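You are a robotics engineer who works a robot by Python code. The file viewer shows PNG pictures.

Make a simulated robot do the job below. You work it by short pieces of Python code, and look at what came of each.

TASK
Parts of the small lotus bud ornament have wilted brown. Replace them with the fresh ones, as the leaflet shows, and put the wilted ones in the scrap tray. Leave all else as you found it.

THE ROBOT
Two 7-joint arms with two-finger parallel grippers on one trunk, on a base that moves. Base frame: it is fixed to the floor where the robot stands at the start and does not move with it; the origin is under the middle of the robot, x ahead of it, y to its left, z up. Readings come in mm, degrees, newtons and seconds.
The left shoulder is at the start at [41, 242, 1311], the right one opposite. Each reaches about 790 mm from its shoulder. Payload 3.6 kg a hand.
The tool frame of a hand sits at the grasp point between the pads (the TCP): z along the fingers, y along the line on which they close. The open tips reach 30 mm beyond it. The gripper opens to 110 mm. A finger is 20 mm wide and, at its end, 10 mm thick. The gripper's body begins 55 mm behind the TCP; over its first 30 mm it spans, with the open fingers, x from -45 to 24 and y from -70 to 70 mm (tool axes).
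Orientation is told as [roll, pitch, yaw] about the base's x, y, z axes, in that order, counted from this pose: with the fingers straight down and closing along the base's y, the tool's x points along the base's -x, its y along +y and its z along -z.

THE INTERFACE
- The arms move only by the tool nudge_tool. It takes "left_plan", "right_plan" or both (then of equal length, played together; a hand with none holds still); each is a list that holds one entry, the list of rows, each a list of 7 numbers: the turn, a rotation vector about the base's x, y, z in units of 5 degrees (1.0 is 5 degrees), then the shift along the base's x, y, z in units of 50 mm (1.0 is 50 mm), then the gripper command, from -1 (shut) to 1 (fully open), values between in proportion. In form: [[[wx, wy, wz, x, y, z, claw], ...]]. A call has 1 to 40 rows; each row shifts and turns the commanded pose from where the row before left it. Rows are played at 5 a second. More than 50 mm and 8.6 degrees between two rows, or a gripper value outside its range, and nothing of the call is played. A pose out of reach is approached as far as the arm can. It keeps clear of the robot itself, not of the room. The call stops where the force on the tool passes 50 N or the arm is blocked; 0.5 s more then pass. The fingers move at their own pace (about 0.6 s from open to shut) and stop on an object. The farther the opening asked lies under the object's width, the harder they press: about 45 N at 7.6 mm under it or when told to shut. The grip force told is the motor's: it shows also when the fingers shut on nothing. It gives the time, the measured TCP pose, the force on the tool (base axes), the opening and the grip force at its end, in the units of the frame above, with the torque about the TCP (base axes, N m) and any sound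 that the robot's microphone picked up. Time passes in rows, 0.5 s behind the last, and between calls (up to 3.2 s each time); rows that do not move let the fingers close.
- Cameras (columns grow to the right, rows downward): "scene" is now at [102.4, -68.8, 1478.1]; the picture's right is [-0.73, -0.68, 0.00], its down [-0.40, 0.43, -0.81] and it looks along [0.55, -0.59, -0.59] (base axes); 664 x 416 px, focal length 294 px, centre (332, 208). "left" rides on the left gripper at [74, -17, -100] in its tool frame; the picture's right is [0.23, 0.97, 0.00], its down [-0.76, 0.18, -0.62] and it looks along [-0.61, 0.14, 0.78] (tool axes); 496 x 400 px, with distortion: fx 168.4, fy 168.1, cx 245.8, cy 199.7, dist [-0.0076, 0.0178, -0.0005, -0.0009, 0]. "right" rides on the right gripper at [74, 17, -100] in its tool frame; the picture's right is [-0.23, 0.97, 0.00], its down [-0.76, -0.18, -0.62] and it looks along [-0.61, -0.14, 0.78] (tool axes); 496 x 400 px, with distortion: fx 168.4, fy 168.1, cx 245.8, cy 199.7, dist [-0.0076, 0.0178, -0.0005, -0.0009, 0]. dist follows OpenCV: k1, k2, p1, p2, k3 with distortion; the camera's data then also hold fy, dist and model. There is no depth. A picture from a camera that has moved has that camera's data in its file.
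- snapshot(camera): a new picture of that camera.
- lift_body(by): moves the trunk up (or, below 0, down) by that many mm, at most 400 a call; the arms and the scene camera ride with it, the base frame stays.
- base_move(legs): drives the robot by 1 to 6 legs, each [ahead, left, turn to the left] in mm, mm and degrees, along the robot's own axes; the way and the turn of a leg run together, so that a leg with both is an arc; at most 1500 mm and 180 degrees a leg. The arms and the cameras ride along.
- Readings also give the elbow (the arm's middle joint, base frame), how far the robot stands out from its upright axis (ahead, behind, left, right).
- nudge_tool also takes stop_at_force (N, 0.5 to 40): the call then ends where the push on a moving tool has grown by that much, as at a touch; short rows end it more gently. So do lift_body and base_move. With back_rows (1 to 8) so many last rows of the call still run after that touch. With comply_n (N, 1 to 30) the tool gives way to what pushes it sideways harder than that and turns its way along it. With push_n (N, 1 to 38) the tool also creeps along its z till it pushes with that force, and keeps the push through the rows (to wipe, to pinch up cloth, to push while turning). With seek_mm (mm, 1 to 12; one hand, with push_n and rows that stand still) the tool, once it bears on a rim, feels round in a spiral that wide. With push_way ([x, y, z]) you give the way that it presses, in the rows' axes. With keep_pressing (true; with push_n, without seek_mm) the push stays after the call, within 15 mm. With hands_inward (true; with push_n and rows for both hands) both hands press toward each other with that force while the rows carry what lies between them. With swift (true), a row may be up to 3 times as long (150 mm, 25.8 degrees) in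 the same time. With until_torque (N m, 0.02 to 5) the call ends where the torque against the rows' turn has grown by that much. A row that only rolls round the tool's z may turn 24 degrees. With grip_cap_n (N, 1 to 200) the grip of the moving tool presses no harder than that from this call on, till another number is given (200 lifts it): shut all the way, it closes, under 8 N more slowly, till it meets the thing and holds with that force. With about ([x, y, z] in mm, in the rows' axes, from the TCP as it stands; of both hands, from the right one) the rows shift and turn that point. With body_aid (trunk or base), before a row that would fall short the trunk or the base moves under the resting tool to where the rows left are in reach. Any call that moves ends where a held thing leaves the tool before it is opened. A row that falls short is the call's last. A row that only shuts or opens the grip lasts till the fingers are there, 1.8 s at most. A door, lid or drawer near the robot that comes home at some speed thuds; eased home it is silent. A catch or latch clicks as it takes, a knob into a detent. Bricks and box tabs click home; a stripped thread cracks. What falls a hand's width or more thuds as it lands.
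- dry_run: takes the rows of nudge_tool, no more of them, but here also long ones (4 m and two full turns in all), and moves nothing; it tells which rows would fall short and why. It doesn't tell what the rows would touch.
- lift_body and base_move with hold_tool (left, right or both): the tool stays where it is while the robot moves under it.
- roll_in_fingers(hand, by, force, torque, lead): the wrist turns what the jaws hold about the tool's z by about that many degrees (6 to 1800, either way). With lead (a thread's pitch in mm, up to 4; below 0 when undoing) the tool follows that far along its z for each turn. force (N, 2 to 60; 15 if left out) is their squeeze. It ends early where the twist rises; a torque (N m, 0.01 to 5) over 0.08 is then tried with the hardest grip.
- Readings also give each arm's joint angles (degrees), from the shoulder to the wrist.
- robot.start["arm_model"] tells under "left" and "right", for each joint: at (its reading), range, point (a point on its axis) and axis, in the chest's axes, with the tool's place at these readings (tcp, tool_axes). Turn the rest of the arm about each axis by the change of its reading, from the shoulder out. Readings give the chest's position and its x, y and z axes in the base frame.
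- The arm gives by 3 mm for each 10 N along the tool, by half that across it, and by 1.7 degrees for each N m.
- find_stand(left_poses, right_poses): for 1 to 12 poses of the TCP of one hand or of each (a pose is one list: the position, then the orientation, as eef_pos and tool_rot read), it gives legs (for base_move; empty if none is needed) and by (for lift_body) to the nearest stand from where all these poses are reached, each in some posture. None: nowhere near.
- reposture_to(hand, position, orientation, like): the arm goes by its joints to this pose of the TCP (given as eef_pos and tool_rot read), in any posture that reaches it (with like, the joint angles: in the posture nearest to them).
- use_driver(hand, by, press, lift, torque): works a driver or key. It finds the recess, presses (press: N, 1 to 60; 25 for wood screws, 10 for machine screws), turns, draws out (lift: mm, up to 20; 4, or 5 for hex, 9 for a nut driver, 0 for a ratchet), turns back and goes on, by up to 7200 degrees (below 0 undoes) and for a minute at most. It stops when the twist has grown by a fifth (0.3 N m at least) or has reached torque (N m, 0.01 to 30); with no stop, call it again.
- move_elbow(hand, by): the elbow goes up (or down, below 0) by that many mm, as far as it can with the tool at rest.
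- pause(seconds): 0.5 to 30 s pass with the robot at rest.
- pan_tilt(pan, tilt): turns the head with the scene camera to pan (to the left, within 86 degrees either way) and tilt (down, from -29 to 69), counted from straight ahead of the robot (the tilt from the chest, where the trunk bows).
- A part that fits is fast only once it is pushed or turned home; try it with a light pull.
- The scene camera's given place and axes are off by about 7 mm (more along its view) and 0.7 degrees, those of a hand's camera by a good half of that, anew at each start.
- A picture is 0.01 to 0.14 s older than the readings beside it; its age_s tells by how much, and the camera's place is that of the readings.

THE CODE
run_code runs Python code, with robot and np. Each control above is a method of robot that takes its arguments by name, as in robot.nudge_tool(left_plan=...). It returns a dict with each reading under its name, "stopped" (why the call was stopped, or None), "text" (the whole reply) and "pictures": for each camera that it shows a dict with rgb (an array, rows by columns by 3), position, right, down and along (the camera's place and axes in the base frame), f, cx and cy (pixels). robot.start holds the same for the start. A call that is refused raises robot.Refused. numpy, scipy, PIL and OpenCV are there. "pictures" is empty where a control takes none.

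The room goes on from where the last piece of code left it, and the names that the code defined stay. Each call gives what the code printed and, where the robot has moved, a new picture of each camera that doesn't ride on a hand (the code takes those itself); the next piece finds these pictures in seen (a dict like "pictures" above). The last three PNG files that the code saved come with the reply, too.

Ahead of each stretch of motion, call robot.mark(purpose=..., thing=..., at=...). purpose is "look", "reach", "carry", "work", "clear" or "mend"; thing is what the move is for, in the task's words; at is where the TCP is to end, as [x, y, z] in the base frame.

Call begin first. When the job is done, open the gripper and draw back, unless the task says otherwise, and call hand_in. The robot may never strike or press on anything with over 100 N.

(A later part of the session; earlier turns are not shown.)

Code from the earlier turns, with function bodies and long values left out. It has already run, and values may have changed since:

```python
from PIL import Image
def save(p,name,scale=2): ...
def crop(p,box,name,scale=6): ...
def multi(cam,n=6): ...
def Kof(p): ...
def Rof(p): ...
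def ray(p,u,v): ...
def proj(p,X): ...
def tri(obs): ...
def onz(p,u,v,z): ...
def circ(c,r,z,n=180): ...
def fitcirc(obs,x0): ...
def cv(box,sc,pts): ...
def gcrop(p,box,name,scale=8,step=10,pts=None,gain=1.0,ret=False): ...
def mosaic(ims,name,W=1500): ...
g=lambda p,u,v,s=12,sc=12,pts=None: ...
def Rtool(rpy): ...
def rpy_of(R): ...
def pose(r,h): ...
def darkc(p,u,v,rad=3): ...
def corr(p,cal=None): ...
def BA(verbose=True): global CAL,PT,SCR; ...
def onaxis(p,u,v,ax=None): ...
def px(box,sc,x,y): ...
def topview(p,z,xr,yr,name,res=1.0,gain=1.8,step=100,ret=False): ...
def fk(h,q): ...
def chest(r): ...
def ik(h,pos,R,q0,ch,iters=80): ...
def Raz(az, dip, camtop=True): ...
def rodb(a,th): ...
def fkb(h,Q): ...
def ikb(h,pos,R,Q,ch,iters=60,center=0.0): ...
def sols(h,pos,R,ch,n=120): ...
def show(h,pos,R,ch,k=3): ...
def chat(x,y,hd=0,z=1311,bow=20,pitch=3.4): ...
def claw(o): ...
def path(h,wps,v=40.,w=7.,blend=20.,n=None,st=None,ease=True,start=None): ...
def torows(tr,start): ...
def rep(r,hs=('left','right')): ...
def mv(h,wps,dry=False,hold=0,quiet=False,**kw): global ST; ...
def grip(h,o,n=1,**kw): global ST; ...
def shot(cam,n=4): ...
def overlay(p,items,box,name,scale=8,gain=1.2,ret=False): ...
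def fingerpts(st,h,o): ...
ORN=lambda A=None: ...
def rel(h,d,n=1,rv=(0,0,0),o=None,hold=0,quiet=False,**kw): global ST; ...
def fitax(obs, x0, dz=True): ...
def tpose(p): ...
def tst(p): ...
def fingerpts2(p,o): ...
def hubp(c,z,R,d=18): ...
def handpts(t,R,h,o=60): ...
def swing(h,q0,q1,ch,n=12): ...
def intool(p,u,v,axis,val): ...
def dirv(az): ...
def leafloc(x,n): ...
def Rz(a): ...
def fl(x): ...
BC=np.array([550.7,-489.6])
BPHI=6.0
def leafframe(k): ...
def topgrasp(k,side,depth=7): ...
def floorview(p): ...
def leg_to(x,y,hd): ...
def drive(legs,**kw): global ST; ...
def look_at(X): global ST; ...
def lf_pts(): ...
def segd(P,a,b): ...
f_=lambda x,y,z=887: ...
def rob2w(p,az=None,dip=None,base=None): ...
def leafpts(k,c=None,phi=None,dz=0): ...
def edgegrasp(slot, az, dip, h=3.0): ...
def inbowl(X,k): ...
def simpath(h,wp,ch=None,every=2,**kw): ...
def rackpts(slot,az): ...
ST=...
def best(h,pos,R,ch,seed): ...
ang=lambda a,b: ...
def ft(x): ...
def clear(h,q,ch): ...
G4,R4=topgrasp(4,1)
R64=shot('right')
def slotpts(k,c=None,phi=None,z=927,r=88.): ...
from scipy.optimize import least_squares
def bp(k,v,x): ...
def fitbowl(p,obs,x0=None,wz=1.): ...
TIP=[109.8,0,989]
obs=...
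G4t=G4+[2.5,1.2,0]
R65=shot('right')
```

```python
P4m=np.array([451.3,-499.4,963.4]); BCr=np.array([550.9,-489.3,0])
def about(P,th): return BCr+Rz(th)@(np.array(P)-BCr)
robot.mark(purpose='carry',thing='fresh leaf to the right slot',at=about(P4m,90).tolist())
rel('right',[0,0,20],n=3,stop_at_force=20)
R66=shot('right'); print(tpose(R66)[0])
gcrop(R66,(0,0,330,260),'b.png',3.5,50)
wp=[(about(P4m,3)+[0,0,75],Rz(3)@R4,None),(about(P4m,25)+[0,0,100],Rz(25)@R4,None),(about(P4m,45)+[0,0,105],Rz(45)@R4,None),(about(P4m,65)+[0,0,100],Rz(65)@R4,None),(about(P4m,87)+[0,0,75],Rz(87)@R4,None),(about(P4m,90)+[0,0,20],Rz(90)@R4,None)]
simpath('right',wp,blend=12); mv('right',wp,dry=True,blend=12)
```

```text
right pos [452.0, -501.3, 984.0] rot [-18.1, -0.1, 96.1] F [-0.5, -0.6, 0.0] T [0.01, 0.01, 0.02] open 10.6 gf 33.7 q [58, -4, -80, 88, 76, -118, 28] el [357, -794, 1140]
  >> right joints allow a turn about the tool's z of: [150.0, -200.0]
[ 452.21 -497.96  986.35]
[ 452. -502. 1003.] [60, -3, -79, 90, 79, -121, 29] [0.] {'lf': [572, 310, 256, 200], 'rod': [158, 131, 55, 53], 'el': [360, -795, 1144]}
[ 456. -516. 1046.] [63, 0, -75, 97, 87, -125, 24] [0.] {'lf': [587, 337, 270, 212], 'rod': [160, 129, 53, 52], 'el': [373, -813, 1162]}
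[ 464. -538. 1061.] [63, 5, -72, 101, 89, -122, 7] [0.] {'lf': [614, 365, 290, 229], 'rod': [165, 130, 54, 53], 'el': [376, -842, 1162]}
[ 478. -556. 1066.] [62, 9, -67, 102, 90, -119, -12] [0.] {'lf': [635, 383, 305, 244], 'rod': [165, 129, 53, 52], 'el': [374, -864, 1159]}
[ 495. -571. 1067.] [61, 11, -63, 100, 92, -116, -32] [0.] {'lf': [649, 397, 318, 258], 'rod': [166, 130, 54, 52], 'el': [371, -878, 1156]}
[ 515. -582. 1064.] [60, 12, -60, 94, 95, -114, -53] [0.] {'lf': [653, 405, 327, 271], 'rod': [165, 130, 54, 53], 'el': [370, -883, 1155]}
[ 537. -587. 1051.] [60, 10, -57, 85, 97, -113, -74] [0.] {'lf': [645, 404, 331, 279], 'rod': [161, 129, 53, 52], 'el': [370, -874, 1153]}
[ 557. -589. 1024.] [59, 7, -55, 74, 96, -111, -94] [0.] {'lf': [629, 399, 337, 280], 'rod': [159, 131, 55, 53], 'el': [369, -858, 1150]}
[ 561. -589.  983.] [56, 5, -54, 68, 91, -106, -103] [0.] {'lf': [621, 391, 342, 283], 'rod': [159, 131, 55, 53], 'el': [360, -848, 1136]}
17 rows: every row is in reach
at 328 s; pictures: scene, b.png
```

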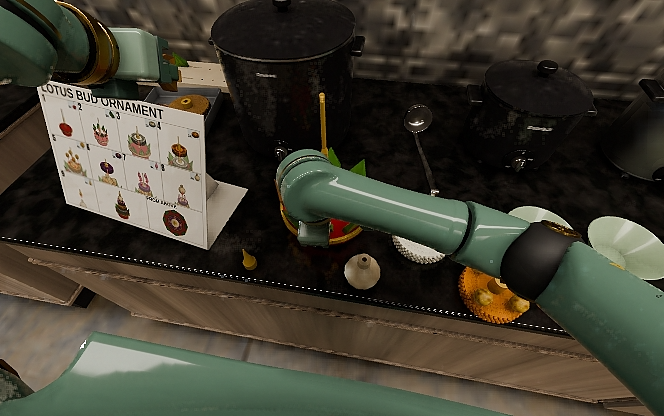

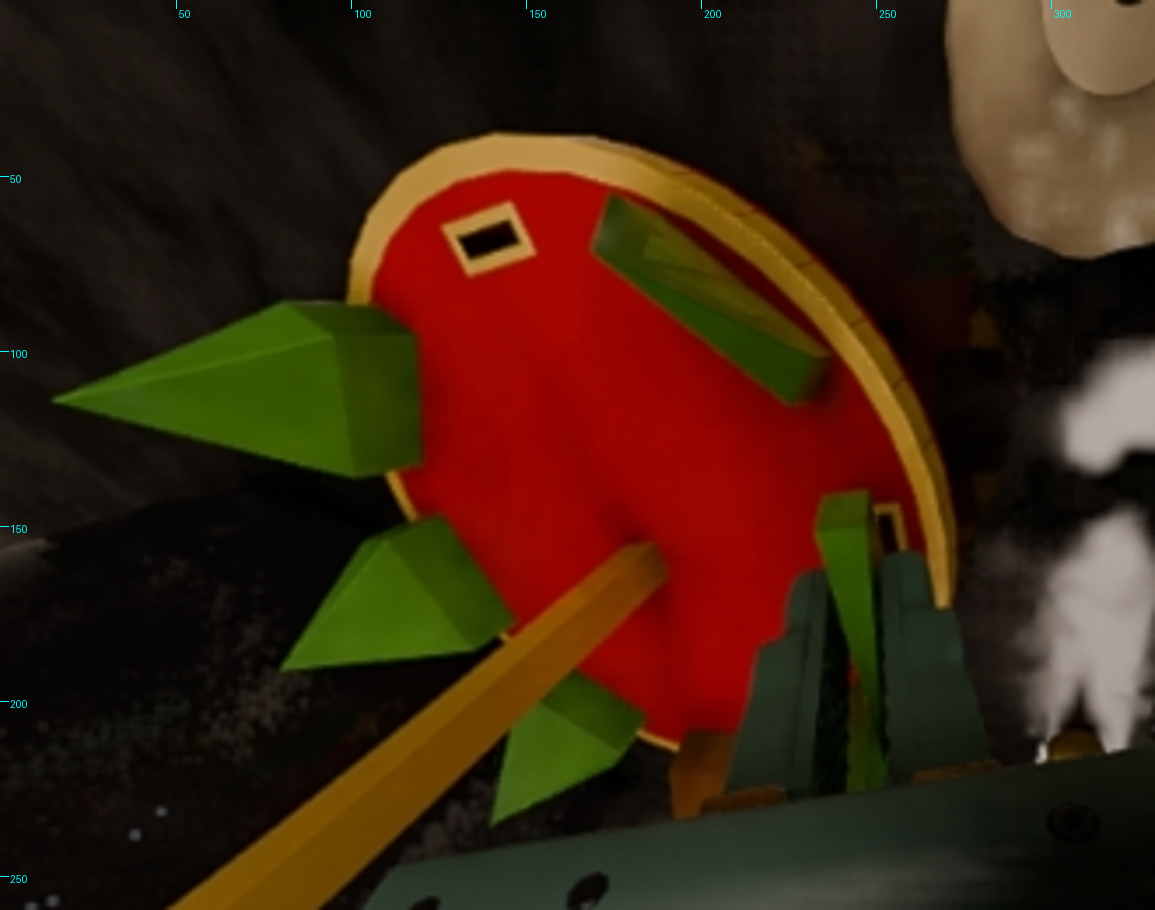

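```python
wp[-1]=(about(P4m,90)+[0,0,21],Rz(90)@R4,None)
mv('right',wp,blend=12,start=(P4m+[0,0,20],R4))
R67=shot('right'); print(tpose(R67)[0], about(tpose(R66)[0],90))
A=gcrop(R66,(150,110,290,200),'',7,10,ret=True,gain=1.3); B=gcrop(R67,(150,110,290,200),'',7,10,ret=True,gain=1.3)
im=Image.new('RGB',(A.width,A.height*2)); im.paste(A,(0,0)); im.paste(B,(0,A.height)); im.save('a.png')
gcrop(R67,(0,0,330,260),'b.png',3.5,50)
```

```text
right pos [562.6, -590.3, 984.3] rot [-18.0, 0.0, -174.1] F [-0.3, -0.4, -0.5] T [0.03, 0.03, -0.01] open 10.6 gf 32.3 q [56, 5, -54, 68, 90, -107, -104] el [358, -844, 1136]
  >> right joints allow a turn about the tool's z of: [270.0, -60.0]
   err [ 1.6 -1.4 -0.1] [ 0.  -0.  -0.1]
[ 562.28 -590.2   985.27] [ 559.56 -587.99  986.35]
at 332 s; pictures: scene, a.png, b.png
```

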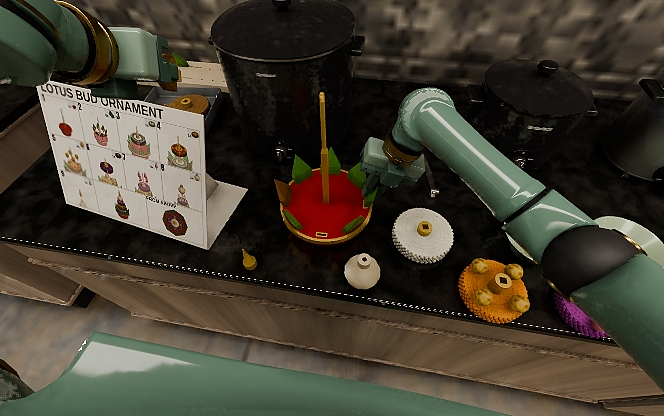

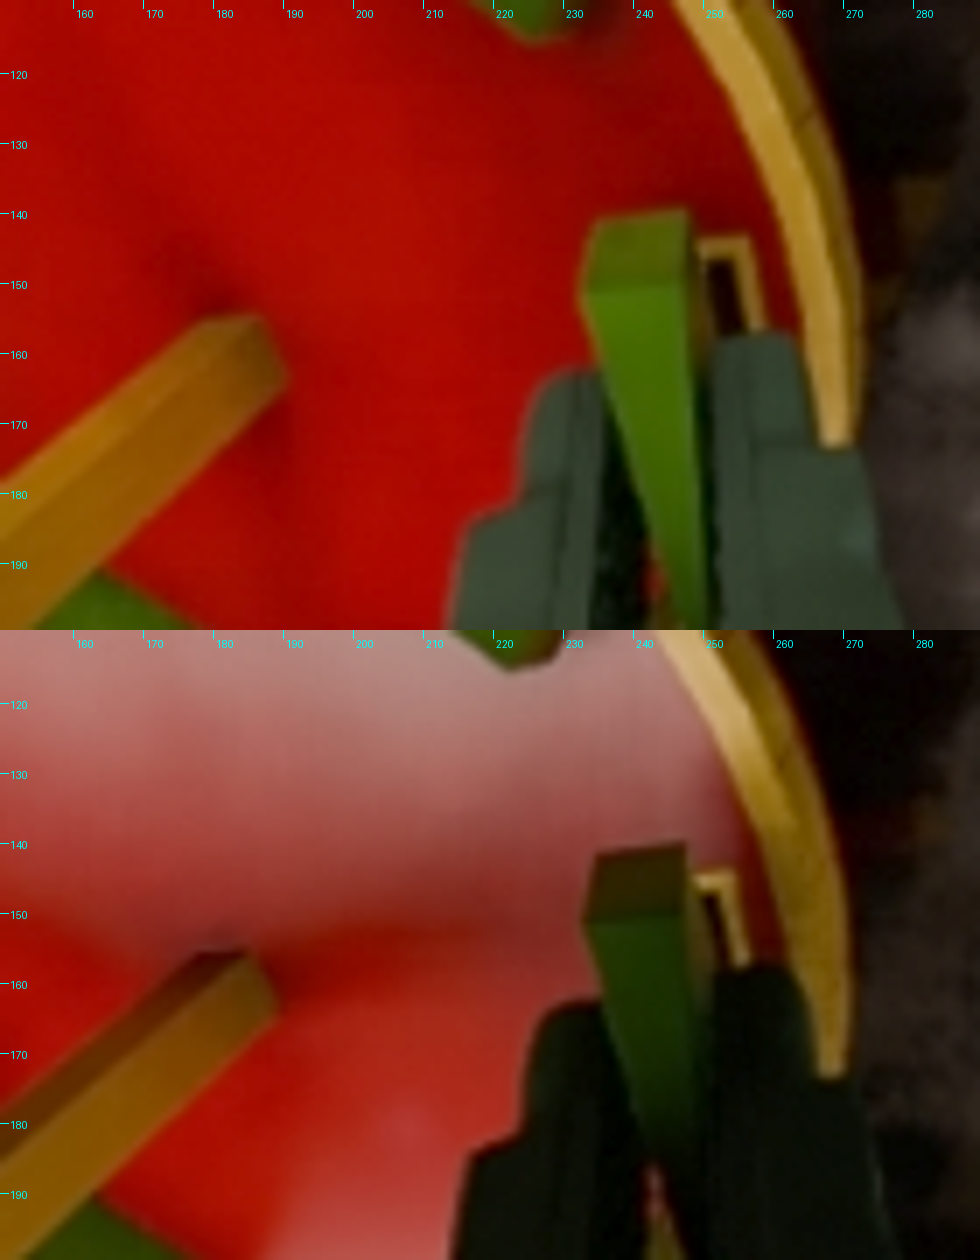

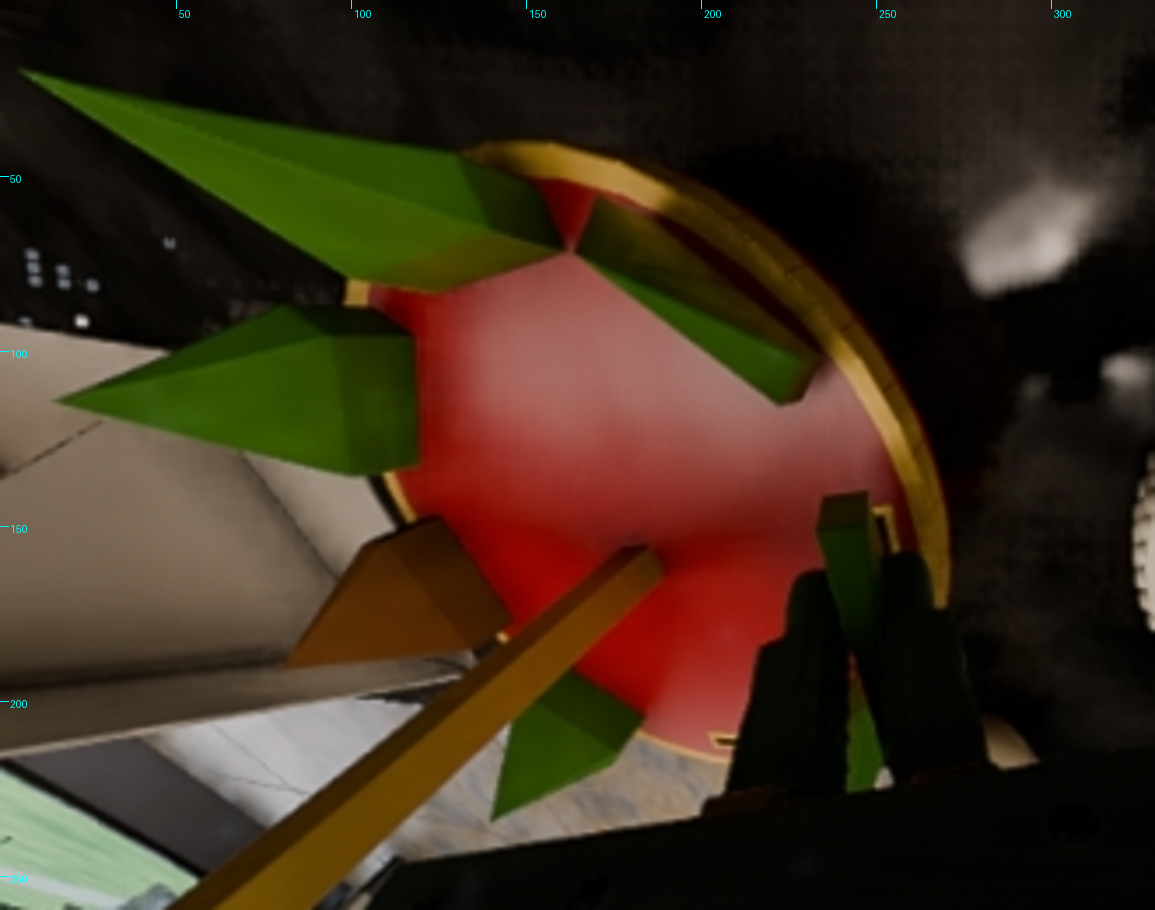

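```python
pc=corr(R67)
d=onz(pc,254.0,144.0,927)-onz(pc,256.5,143.3,927.8); print(d, Rz(-276)@d)
print(onz(pc,184.3,155.5,927)-onz(pc,186.3,154.5,927.8))
d[2]=0
rows=[[0,0,0,d[0]/50,d[1]/50,-3/50,-1]]+[[0,0,0,0,0,-3/50,-1]]*7
ST=robot.nudge_tool(right_plan=[rows],stop_at_force=6); rep(ST,('right',))
```

```text
[-1.06  2.78 -0.8 ] [-2.87 -0.76 -0.8 ]
[-1.79  4.09 -0.8 ]
STOPPED: stopped in row 5 (right hand): the force on the tool changed by as much as was asked; the commanded pose now lies on the row's line, as far along as the tool got
right pos [560.9, -587.0, 978.4] rot [-18.1, 0.0, -174.2] F [-0.2, -1.6, 1.7] T [0.02, -0.03, -0.01] open 10.6 gf 33.0 q [56, 5, -54, 68, 89, -105, -104] el [356, -846, 1137]
  >> right joints allow a turn about the tool's z of: [270.0, -60.0]
  >> stopped in row 5 (right hand): the force on the tool changed by as much as was asked; the commanded pose now lies on the row's line, as far along as the tool got
at 333 s; pictures: scene
```

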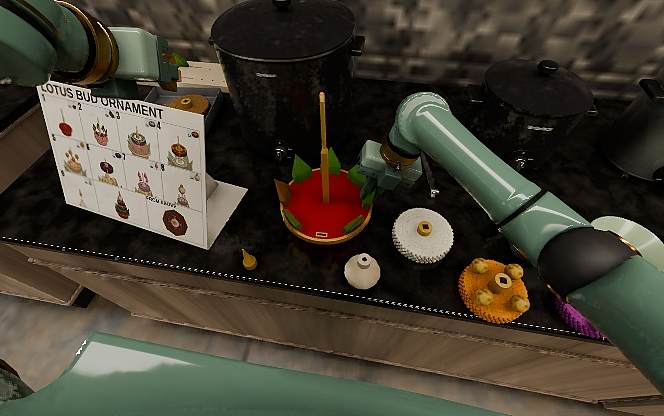

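```python
R68=shot('right'); print(tpose(R68)[0])
ims=[gcrop(p,(222,128,278,172),'',12,10,ret=True,gain=1.4) for p in (R65,R66,R67,R68)]
im=Image.new('RGB',(ims[0].width*2,ims[0].height*2))
for i,x in enumerate(ims): im.paste(x,((i%2)*x.width,(i//2)*x.height))
im.save('a.png')
ims=[gcrop(p,(150,135,206,179),'',12,10,ret=True,gain=1.4) for p in (R65,R66,R67,R68)]
for i,x in enumerate(ims): im.paste(x,((i%2)*x.width,(i//2)*x.height))
im.save('b.png')
S68=shot('scene'); gcrop(S68,(340,160,400,220),'c.png',14,10,gain=1.6)
```

```text
[ 561.2  -585.85  980.05]
at 333 s; pictures: a.png, b.png, c.png
```

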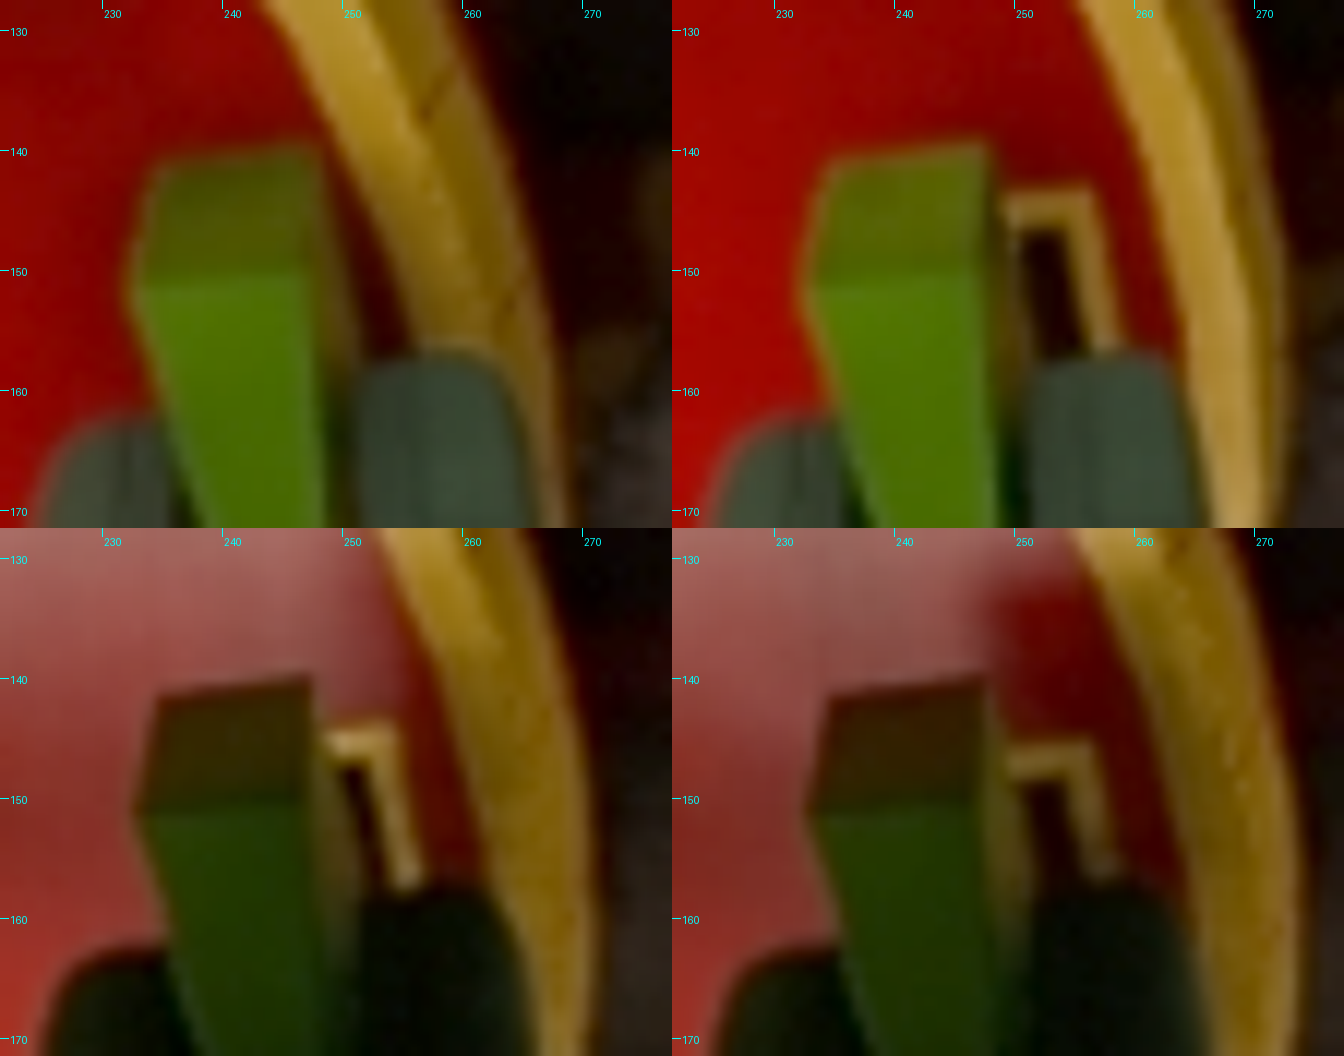

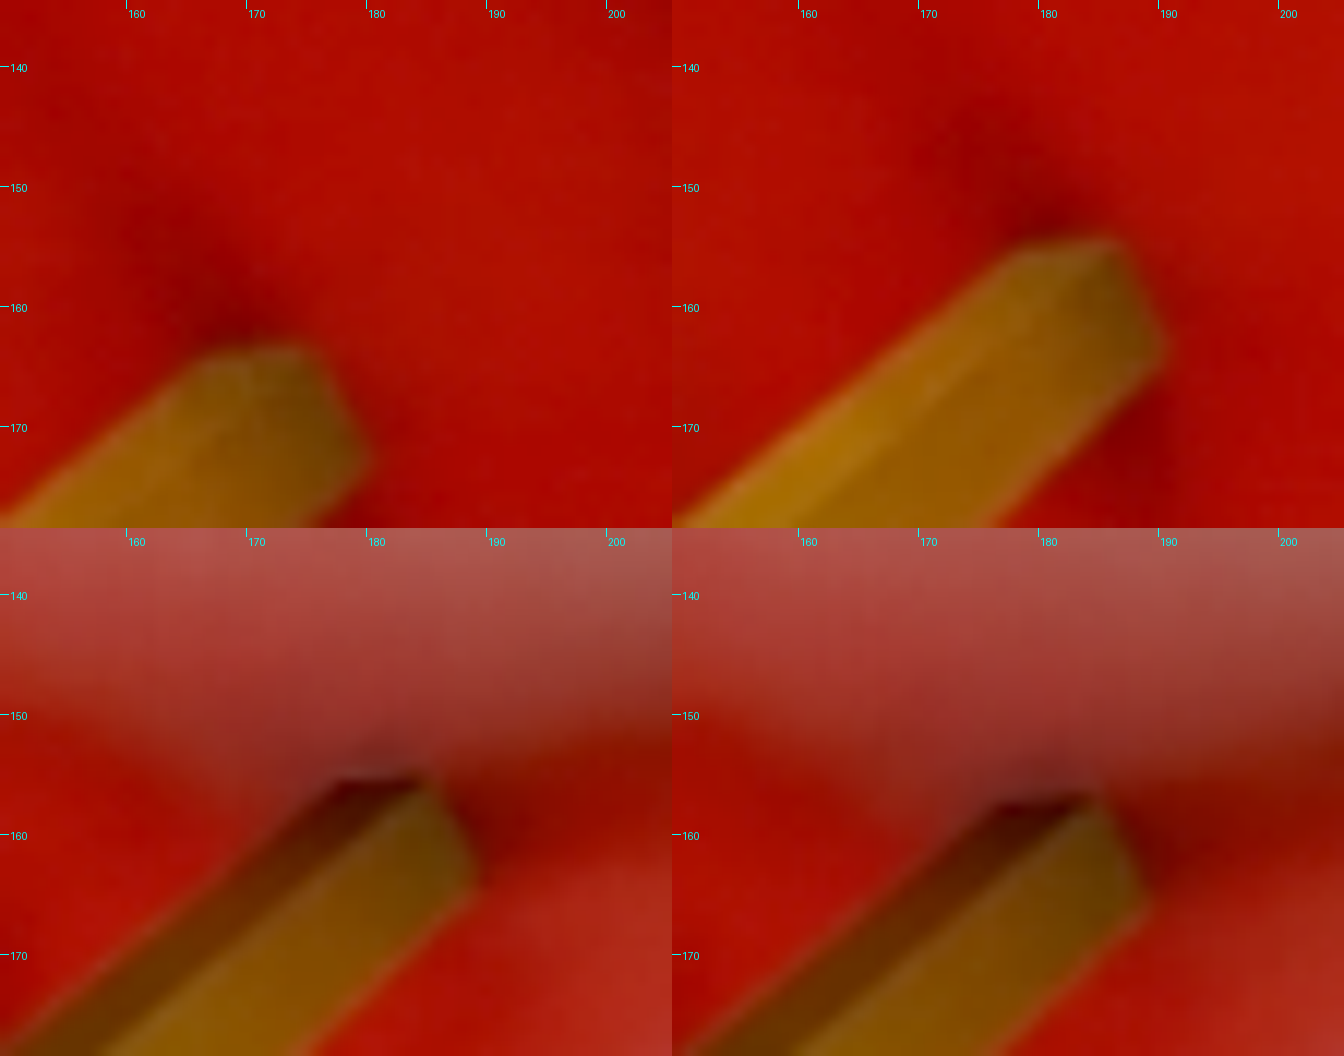

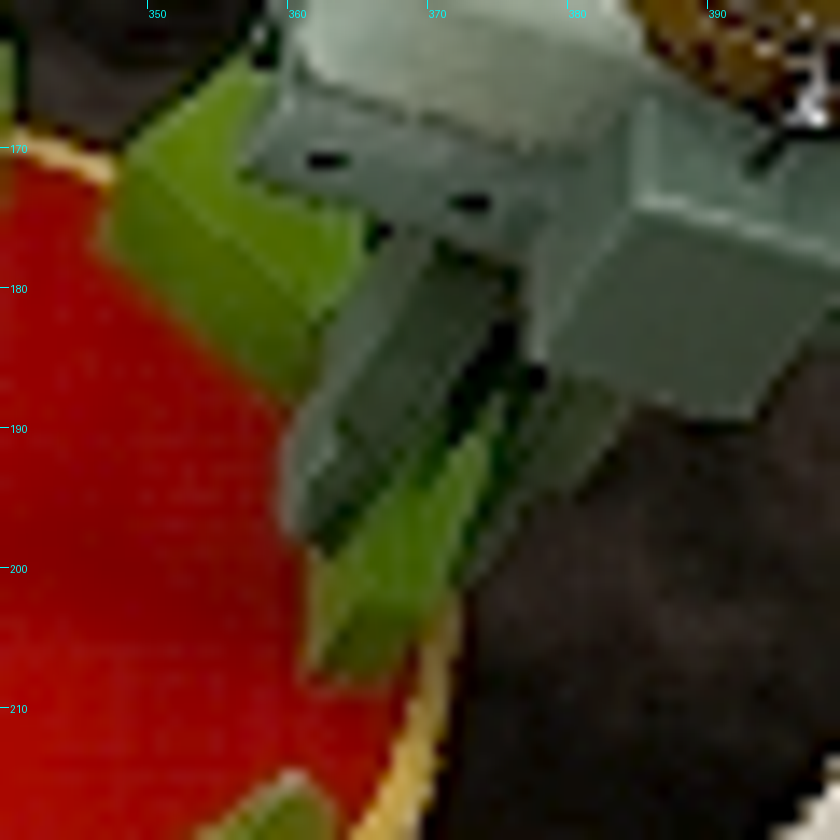

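```python
ims=[gcrop(p,(0,60,250,250),'',2.6,20,ret=True,gain=1.4) for p in (R65,R66,R67,R68)]
im=Image.new('RGB',(ims[0].width*2,ims[0].height*2))
for i,x in enumerate(ims): im.paste(x,((i%2)*x.width,(i//2)*x.height))
im.save('a.png')
# rim edge fit: inner edge of the gold rim and rod edges give a rigid reference
pc=corr(R65)
for nm,p,uv,uv2 in [('65',R65,(175.3,163.3),(180.3,172.3)),('66',R66,(186.3,154.3),(190.8,163.3)),('67',R67,(185.3,155.2),(189.3,163.5)),('68',R68,(185,156.5),(189.3,165.3))]:
    t,R=tpose(p); k=4 if nm in('65','66') else 6
    for dz in {'65':[0],'66':[20,21,22],'67':[20,21,22],'68':[13,14,15,16]}[nm]:
        zz=t[2]-(963.4+dz)+927
        o=[Rz(-(BPHI+45*k))@(onz(corr(p),*q,zz)-t) for q in (uv,uv2)]
        s={'66':(256.5,143.3),'67':(254.2,144.2),'68':(256.5,145.3)}.get(nm)
        print(nm,dz,'rod',np.mean(o,0).round(1),'slot',None if s is None else (Rz(-(BPHI+45*k))@(onz(corr(p),*s,zz)-t)).round(1))
print([inbowl(onz(corr(R64),u,v,927),6).round(1) for u,v in [(130.0,64.8),(149.2,58),(155,71.5),(137.3,77.5)]])
```

```text
65 0 rod [-90.8   1.4 -36.4] slot None
66 20 rod [-90.    1.3 -56.4] slot [ -5.5  11.6 -56.4]
66 21 rod [-91.    0.8 -57.4] slot [ -5.9  11.2 -57.4]
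66 22 rod [-91.9   0.3 -58.4] slot [ -6.2  10.8 -58.4]
67 20 rod [-92.9   0.6 -56.4] slot [ -8.2  10.9 -56.4]
67 21 rod [-93.9   0.1 -57.4] slot [ -8.6  10.5 -57.4]
67 22 rod [-94.8  -0.4 -58.4] slot [ -8.9  10.1 -58.4]
68 13 rod [-87.4   2.4 -49.4] slot [ -3.6  12.6 -49.4]
68 14 rod [-88.4   1.9 -50.4] slot [ -4.   12.2 -50.4]
68 15 rod [-89.3   1.4 -51.4] slot [ -4.3  11.8 -51.4]
68 16 rod [-90.3   0.9 -52.4] slot [ -4.7  11.4 -52.4]
[array([ 91.6,  13.1, 927. ]), array([ 91.4, -12.3, 927. ]), array([ 81.8, -11.8, 927. ]), array([ 81.7,  12.5, 927. ])]
at 333 s; pictures: a.png
```

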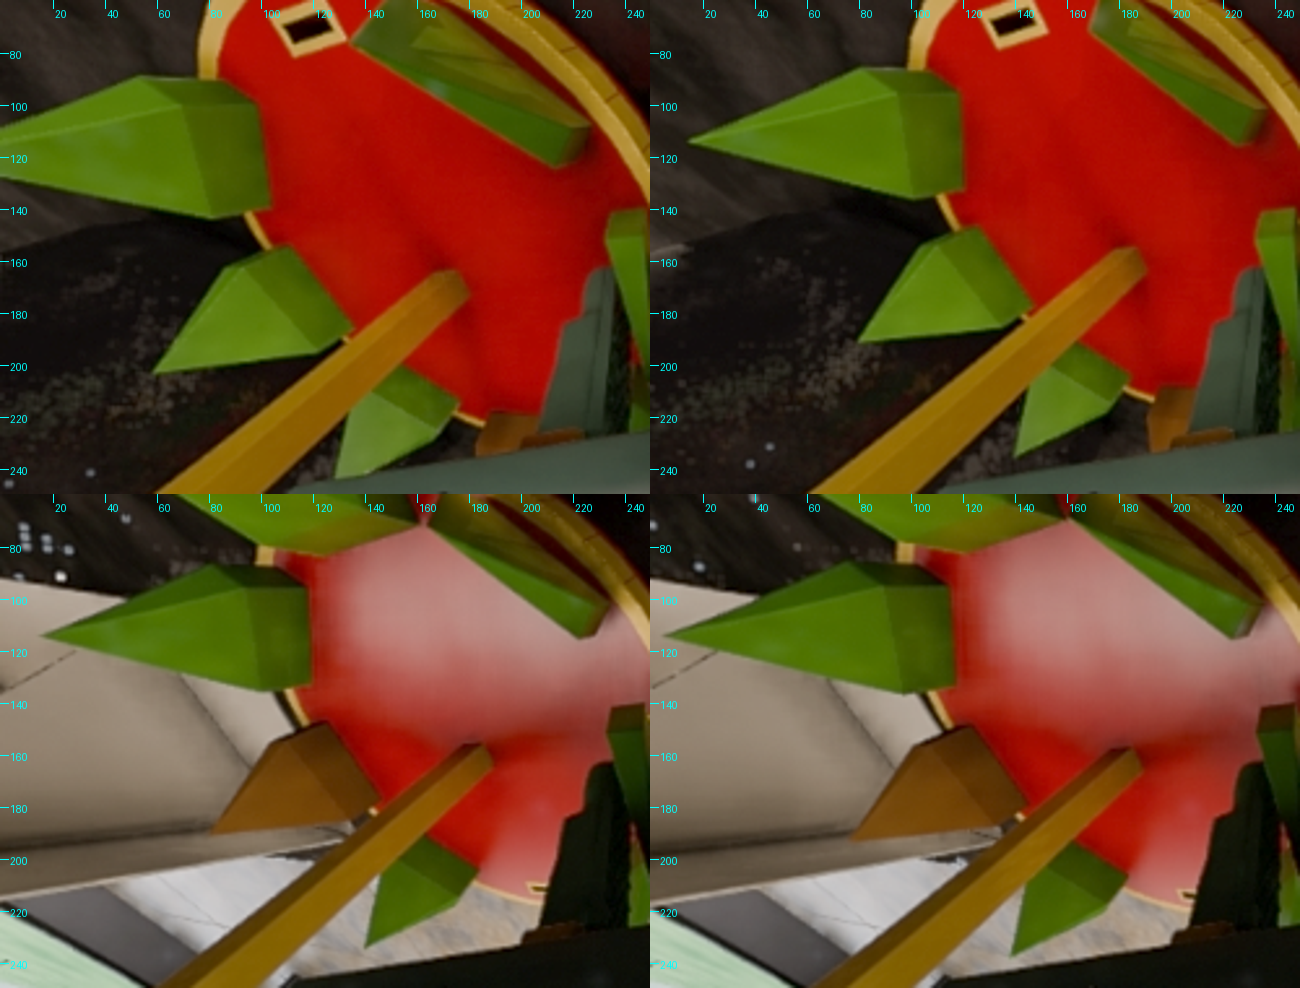

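```python
d=Rz(276)@[1.5,0.3,0]
rows=[[0,0,0,d[0]/50,d[1]/50,0.7/50,-1],[0,0,0,0,0,-1.5/50,-1]]+[[0,0,0,0,0,-2.5/50,-1]]*7
ST=robot.nudge_tool(right_plan=[rows],stop_at_force=6); rep(ST,('right',))
```

```text
STOPPED: stopped in row 4 (right hand): the force on the tool changed by as much as was asked; the commanded pose now lies on the row's line, as far along as the tool got
right pos [560.9, -588.5, 977.6] rot [-18.4, 0.1, -174.2] F [0.0, -0.6, 2.2] T [-0.01, 0.02, 0.02] open 10.6 gf 33.2 q [56, 5, -54, 68, 89, -105, -105] el [358, -847, 1134]
  >> right joints allow a turn about the tool's z of: [270.0, -60.0]
  >> stopped in row 4 (right hand): the force on the tool changed by as much as was asked; the commanded pose now lies on the row's line, as far along as the tool got
at 334 s; pictures: scene
```

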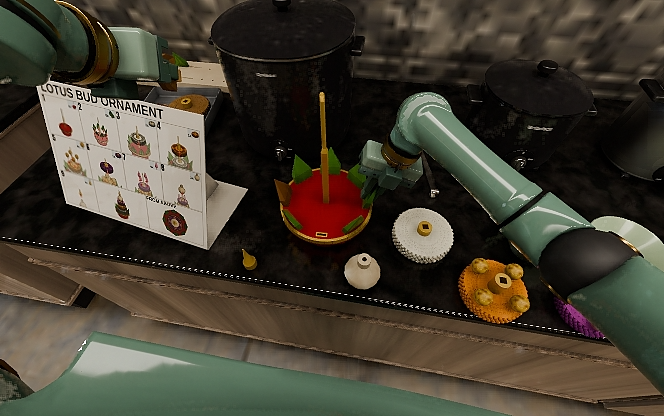

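```python
R69=shot('right'); print(tpose(R69)[0])
ims=[gcrop(p,(222,128,278,172),'',12,10,ret=True,gain=1.4) for p in (R66,R67,R68,R69)]
im=Image.new('RGB',(ims[0].width*2,ims[0].height*2))
for i,x in enumerate(ims): im.paste(x,((i%2)*x.width,(i//2)*x.height))
im.save('a.png')
ims=[gcrop(p,(150,135,206,179),'',12,10,ret=True,gain=1.4) for p in (R66,R67,R68,R69)]
for i,x in enumerate(ims): im.paste(x,((i%2)*x.width,(i//2)*x.height))
im.save('b.png')
L69=shot('left'); gcrop(L69,(0,0,496,400),'c.png',2,50)
```

```text
[ 561.78 -588.08  978.9 ]
at 334 s; pictures: a.png, b.png, c.png
```

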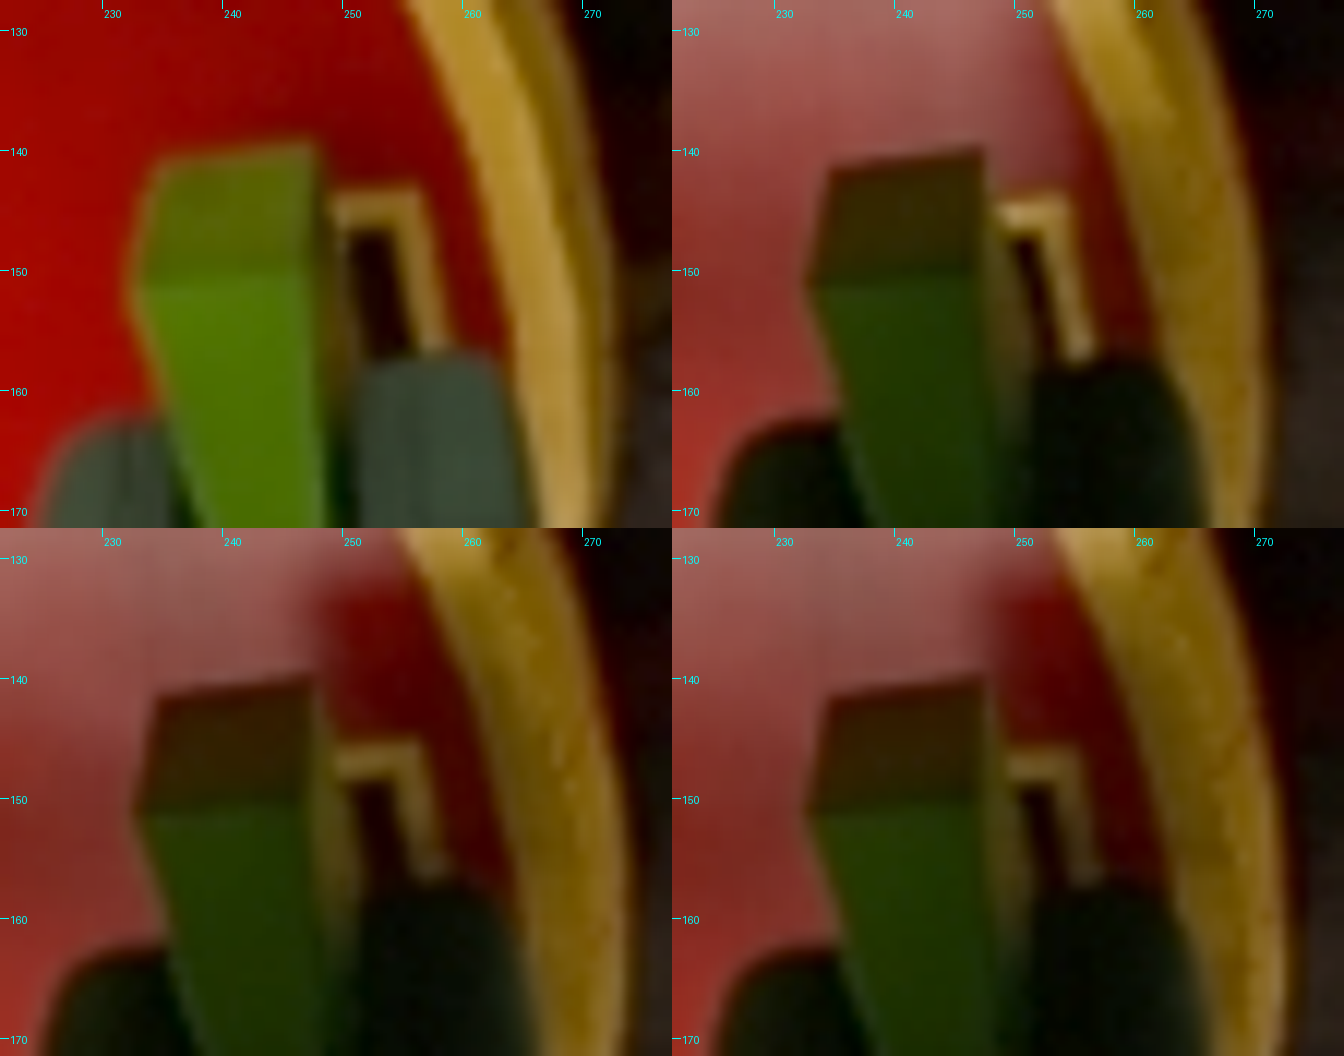

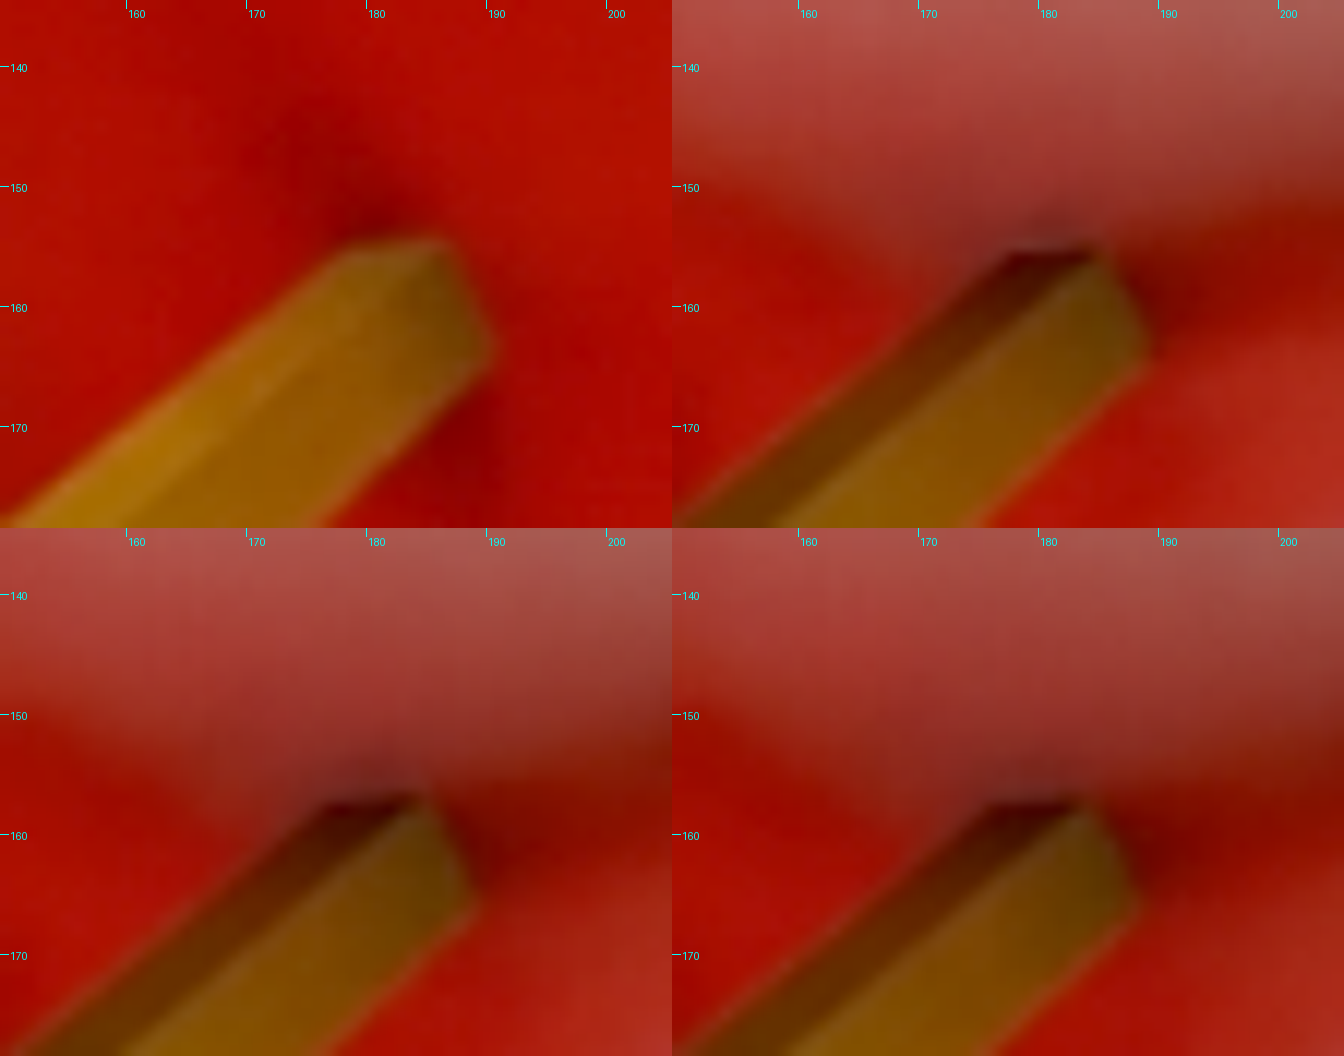

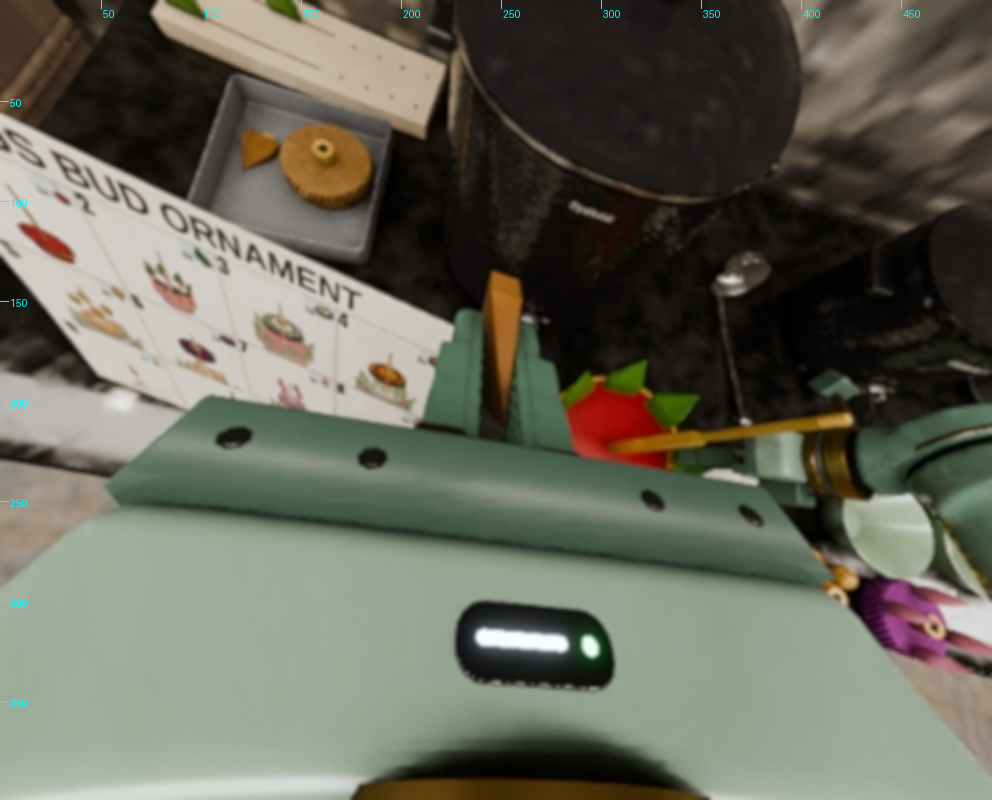

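```python
R69=shot('right',12)
def ch(p,box,c,scale,lo=0,hi=80):
    a=p['rgb'][box[1]:box[3],box[0]:box[2],c].astype(float); a=((a-lo)/(hi-lo)).clip(0,1)**0.7*255
    return Image.fromarray(a.astype(np.uint8)).resize((a.shape[1]*scale,a.shape[0]*scale),Image.BICUBIC).convert('RGB')
box=(240,136,264,164)
ims=[ch(p,box,1,14,0,90) for p in (R66,R67,R68,R69)]+[ch(p,box,0,14,0,160) for p in (R66,R67,R68,R69)]
im=Image.new('RGB',(ims[0].width*4,ims[0].height*2))
for i,x in enumerate(ims): im.paste(x,((i%4)*x.width,(i//4)*x.height))
im.save('a.png')
np.set_printoptions(linewidth=200)
for p in (R66,R68,R69):
    print(p['rgb'][142:158,246:260,1].round().astype(int)); print()
```

```text
[[64 55 27 12  4  2  1  2  3  4  4  1  0  1]
 [66 56 28 18 17 17 18 19 22 25 24  6  1  1]
 [66 54 27 36 50 53 56 58 59 61 58 20  1  1]
 [67 54 28 44 70 66 65 66 65 68 65 28  4  1]
 [64 52 26 30 64 52 46 45 47 64 67 40 10  2]
 [62 48 26 24 37 18 11 10 21 54 68 52 15  2]
 [60 45 28 26 37  8  0  0 10 48 68 61 20  1]
 [60 46 30 26 27  5  0  0  6 40 68 63 21  2]
 [66 52 36 29 27 10  1  0  3 33 66 65 30  5]
 [74 58 38 32 28 11  2  1  0 25 63 65 37  8]
 [77 62 42 34 29 13  2  1  0 18 60 68 46 12]
 [78 66 44 35 32 18  3  1  0 12 54 70 53 15]
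 [79 67 45 36 32 23  5  1  0  7 42 69 55 20]
 [79 68 46 38 33 29  9  1  0  3 32 68 60 28]
 [79 70 46 38 32 30 11  2  2  1 24 68 64 37]
 [80 73 47 34 30 30 16  5  7 12 22 46 44 34]]

[[10 14 26 13  6  5  2  0  0  0  0  0  1  2]
 [12 16 29 16  8  6  4  2  1  0  0  0  0  2]
 [12 16 30 25 11  6  6  4  3  1  1  1  1  1]
 [14 18 32 31 20 16 16 17 17 17 17  4  1  1]
 [14 20 34 38 43 42 46 47 46 46 42 14  2  2]
 [14 21 35 42 60 60 58 57 52 51 46 20  3  2]
 [14 21 36 39 48 45 39 34 31 44 46 27  6  1]
 [14 22 37 37 26 13  6  4 11 37 46 34  8  2]
 [15 25 39 40 30  8  0  0  6 33 48 40 12  2]
 [21 28 40 41 35 14  0  0  4 30 46 40 15  2]
 [24 28 40 40 35 16  1  0  2 21 40 37 18  5]
 [24 26 39 39 35 19  3  0  0 12 33 32 19  4]
 [25 25 36 38 35 22  5  0  0  5 25 26 18  4]
 [26 24 34 38 35 26  7  1  0  4 21 27 24 11]
 [26 23 31 36 34 28 10  1  1  2 16 27 24 12]
 [26 23 29 33 29 26 10  2  2  2  5 12  9  5]]

[[11 14 26 12  6  5  2  1  0  0  0  0  1 11]
 [13 18 31 15  7  6  4  2  0  0  0  0  0  6]
 [13 18 30 20  7  4  4  2  1  1  0  0  1  3]
 [14 19 31 24 11  8  8  7  6  5  2  1  1  1]
 [14 19 31 31 29 28 28 29 26 19  5  2  1  1]
 [14 20 33 38 53 52 49 49 42 32 10  2  1  1]
 [14 21 34 37 52 54 49 49 42 36 13  2  1  1]
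 [14 20 32 34 27 17 12 18 36 35 15  2  1  1]
 [15 22 34 36 24  3  0  7 32 34 19  4  1  1]
 [22 25 34 37 30  8  0  5 26 30 22  5  1  1]
 [24 25 34 37 31 11  1  2 18 27 25  6  2  2]
 [26 25 33 34 31 13  1  0 10 23 24  5  2  2]
 [27 24 33 35 32 16  2  0  7 20 22  7  0  0]
 [26 23 32 35 32 20  4  1  5 19 22 12  2  1]
 [27 24 31 34 32 25  7  1  4 19 25 18  6  4]
 [27 24 29 32 29 24  8  1  2 13 16 10  2  1]]
at 334 s; pictures: a.png
```

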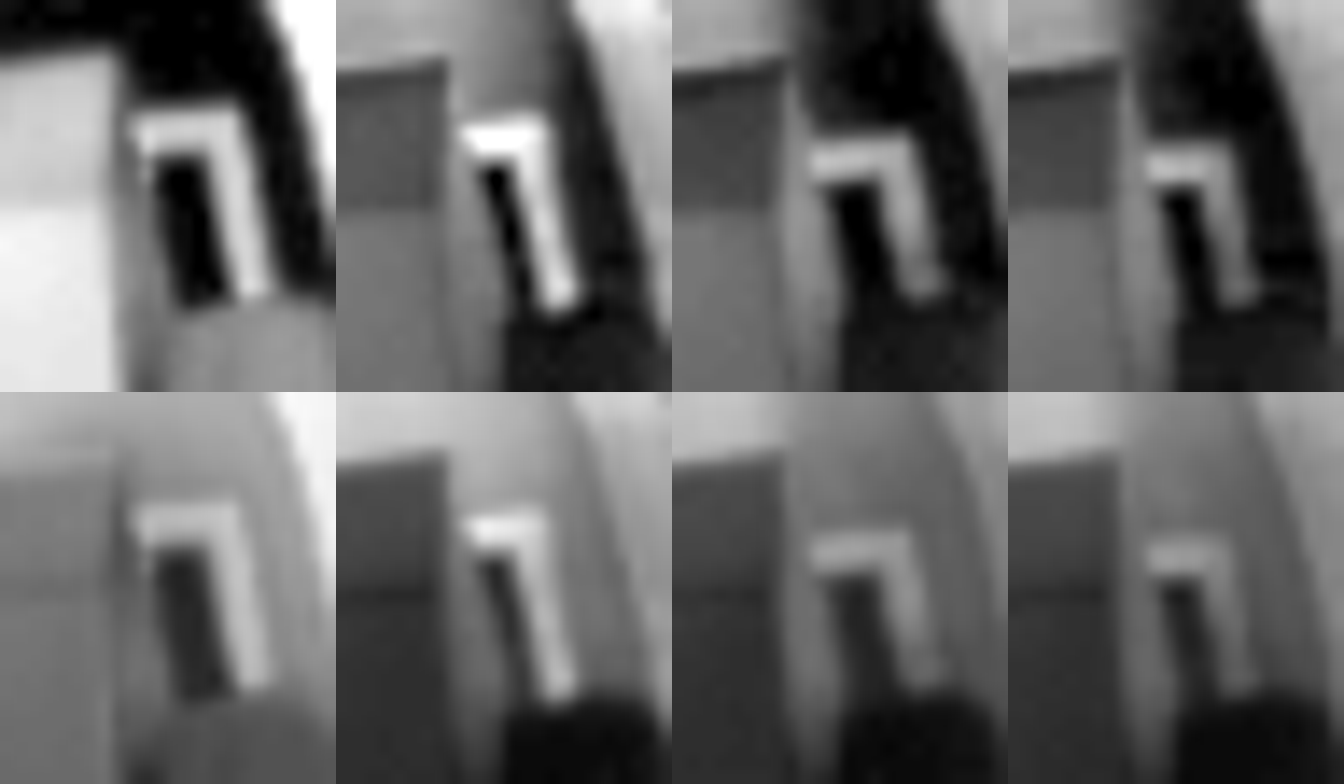

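```python
d=Rz(276)@[1.4,0.0,0]
rows=[[0,0,0,d[0]/50,d[1]/50,0.8/50,-1],[0,0,0,0,0,-0.8/50,-1]]+[[0,0,0,0,0,-2.5/50,-1]]*7
ST=robot.nudge_tool(right_plan=[rows],stop_at_force=6); rep(ST,('right',))
R70=shot('right',8); print(tpose(R70)[0])
ims=[gcrop(p,(222,128,278,172),'',12,10,ret=True,gain=1.4) for p in (R65,R66,R69,R70)]
im=Image.new('RGB',(ims[0].width*2,ims[0].height*2))
for i,x in enumerate(ims): im.paste(x,((i%2)*x.width,(i//2)*x.height))
im.save('a.png')
```

```text
STOPPED: stopped in row 9 (right hand): the force on the tool changed by as much as was asked; the commanded pose now lies on the row's line, as far along as the tool got
right pos [561.3, -589.0, 963.0] rot [-18.4, -0.1, -174.1] F [0.1, 3.4, 0.9] T [0.1, -0.02, -0.02] open 10.6 gf 33.3 q [54, 5, -54, 66, 88, -103, -107] el [354, -845, 1131]
  >> right joints allow a turn about the tool's z of: [280.0, -60.0]
  >> stopped in row 9 (right hand): the force on the tool changed by as much as was asked; the commanded pose now lies on the row's line, as far along as the tool got
[ 560.89 -587.6   964.09]
at 337 s; pictures: scene, a.png
```

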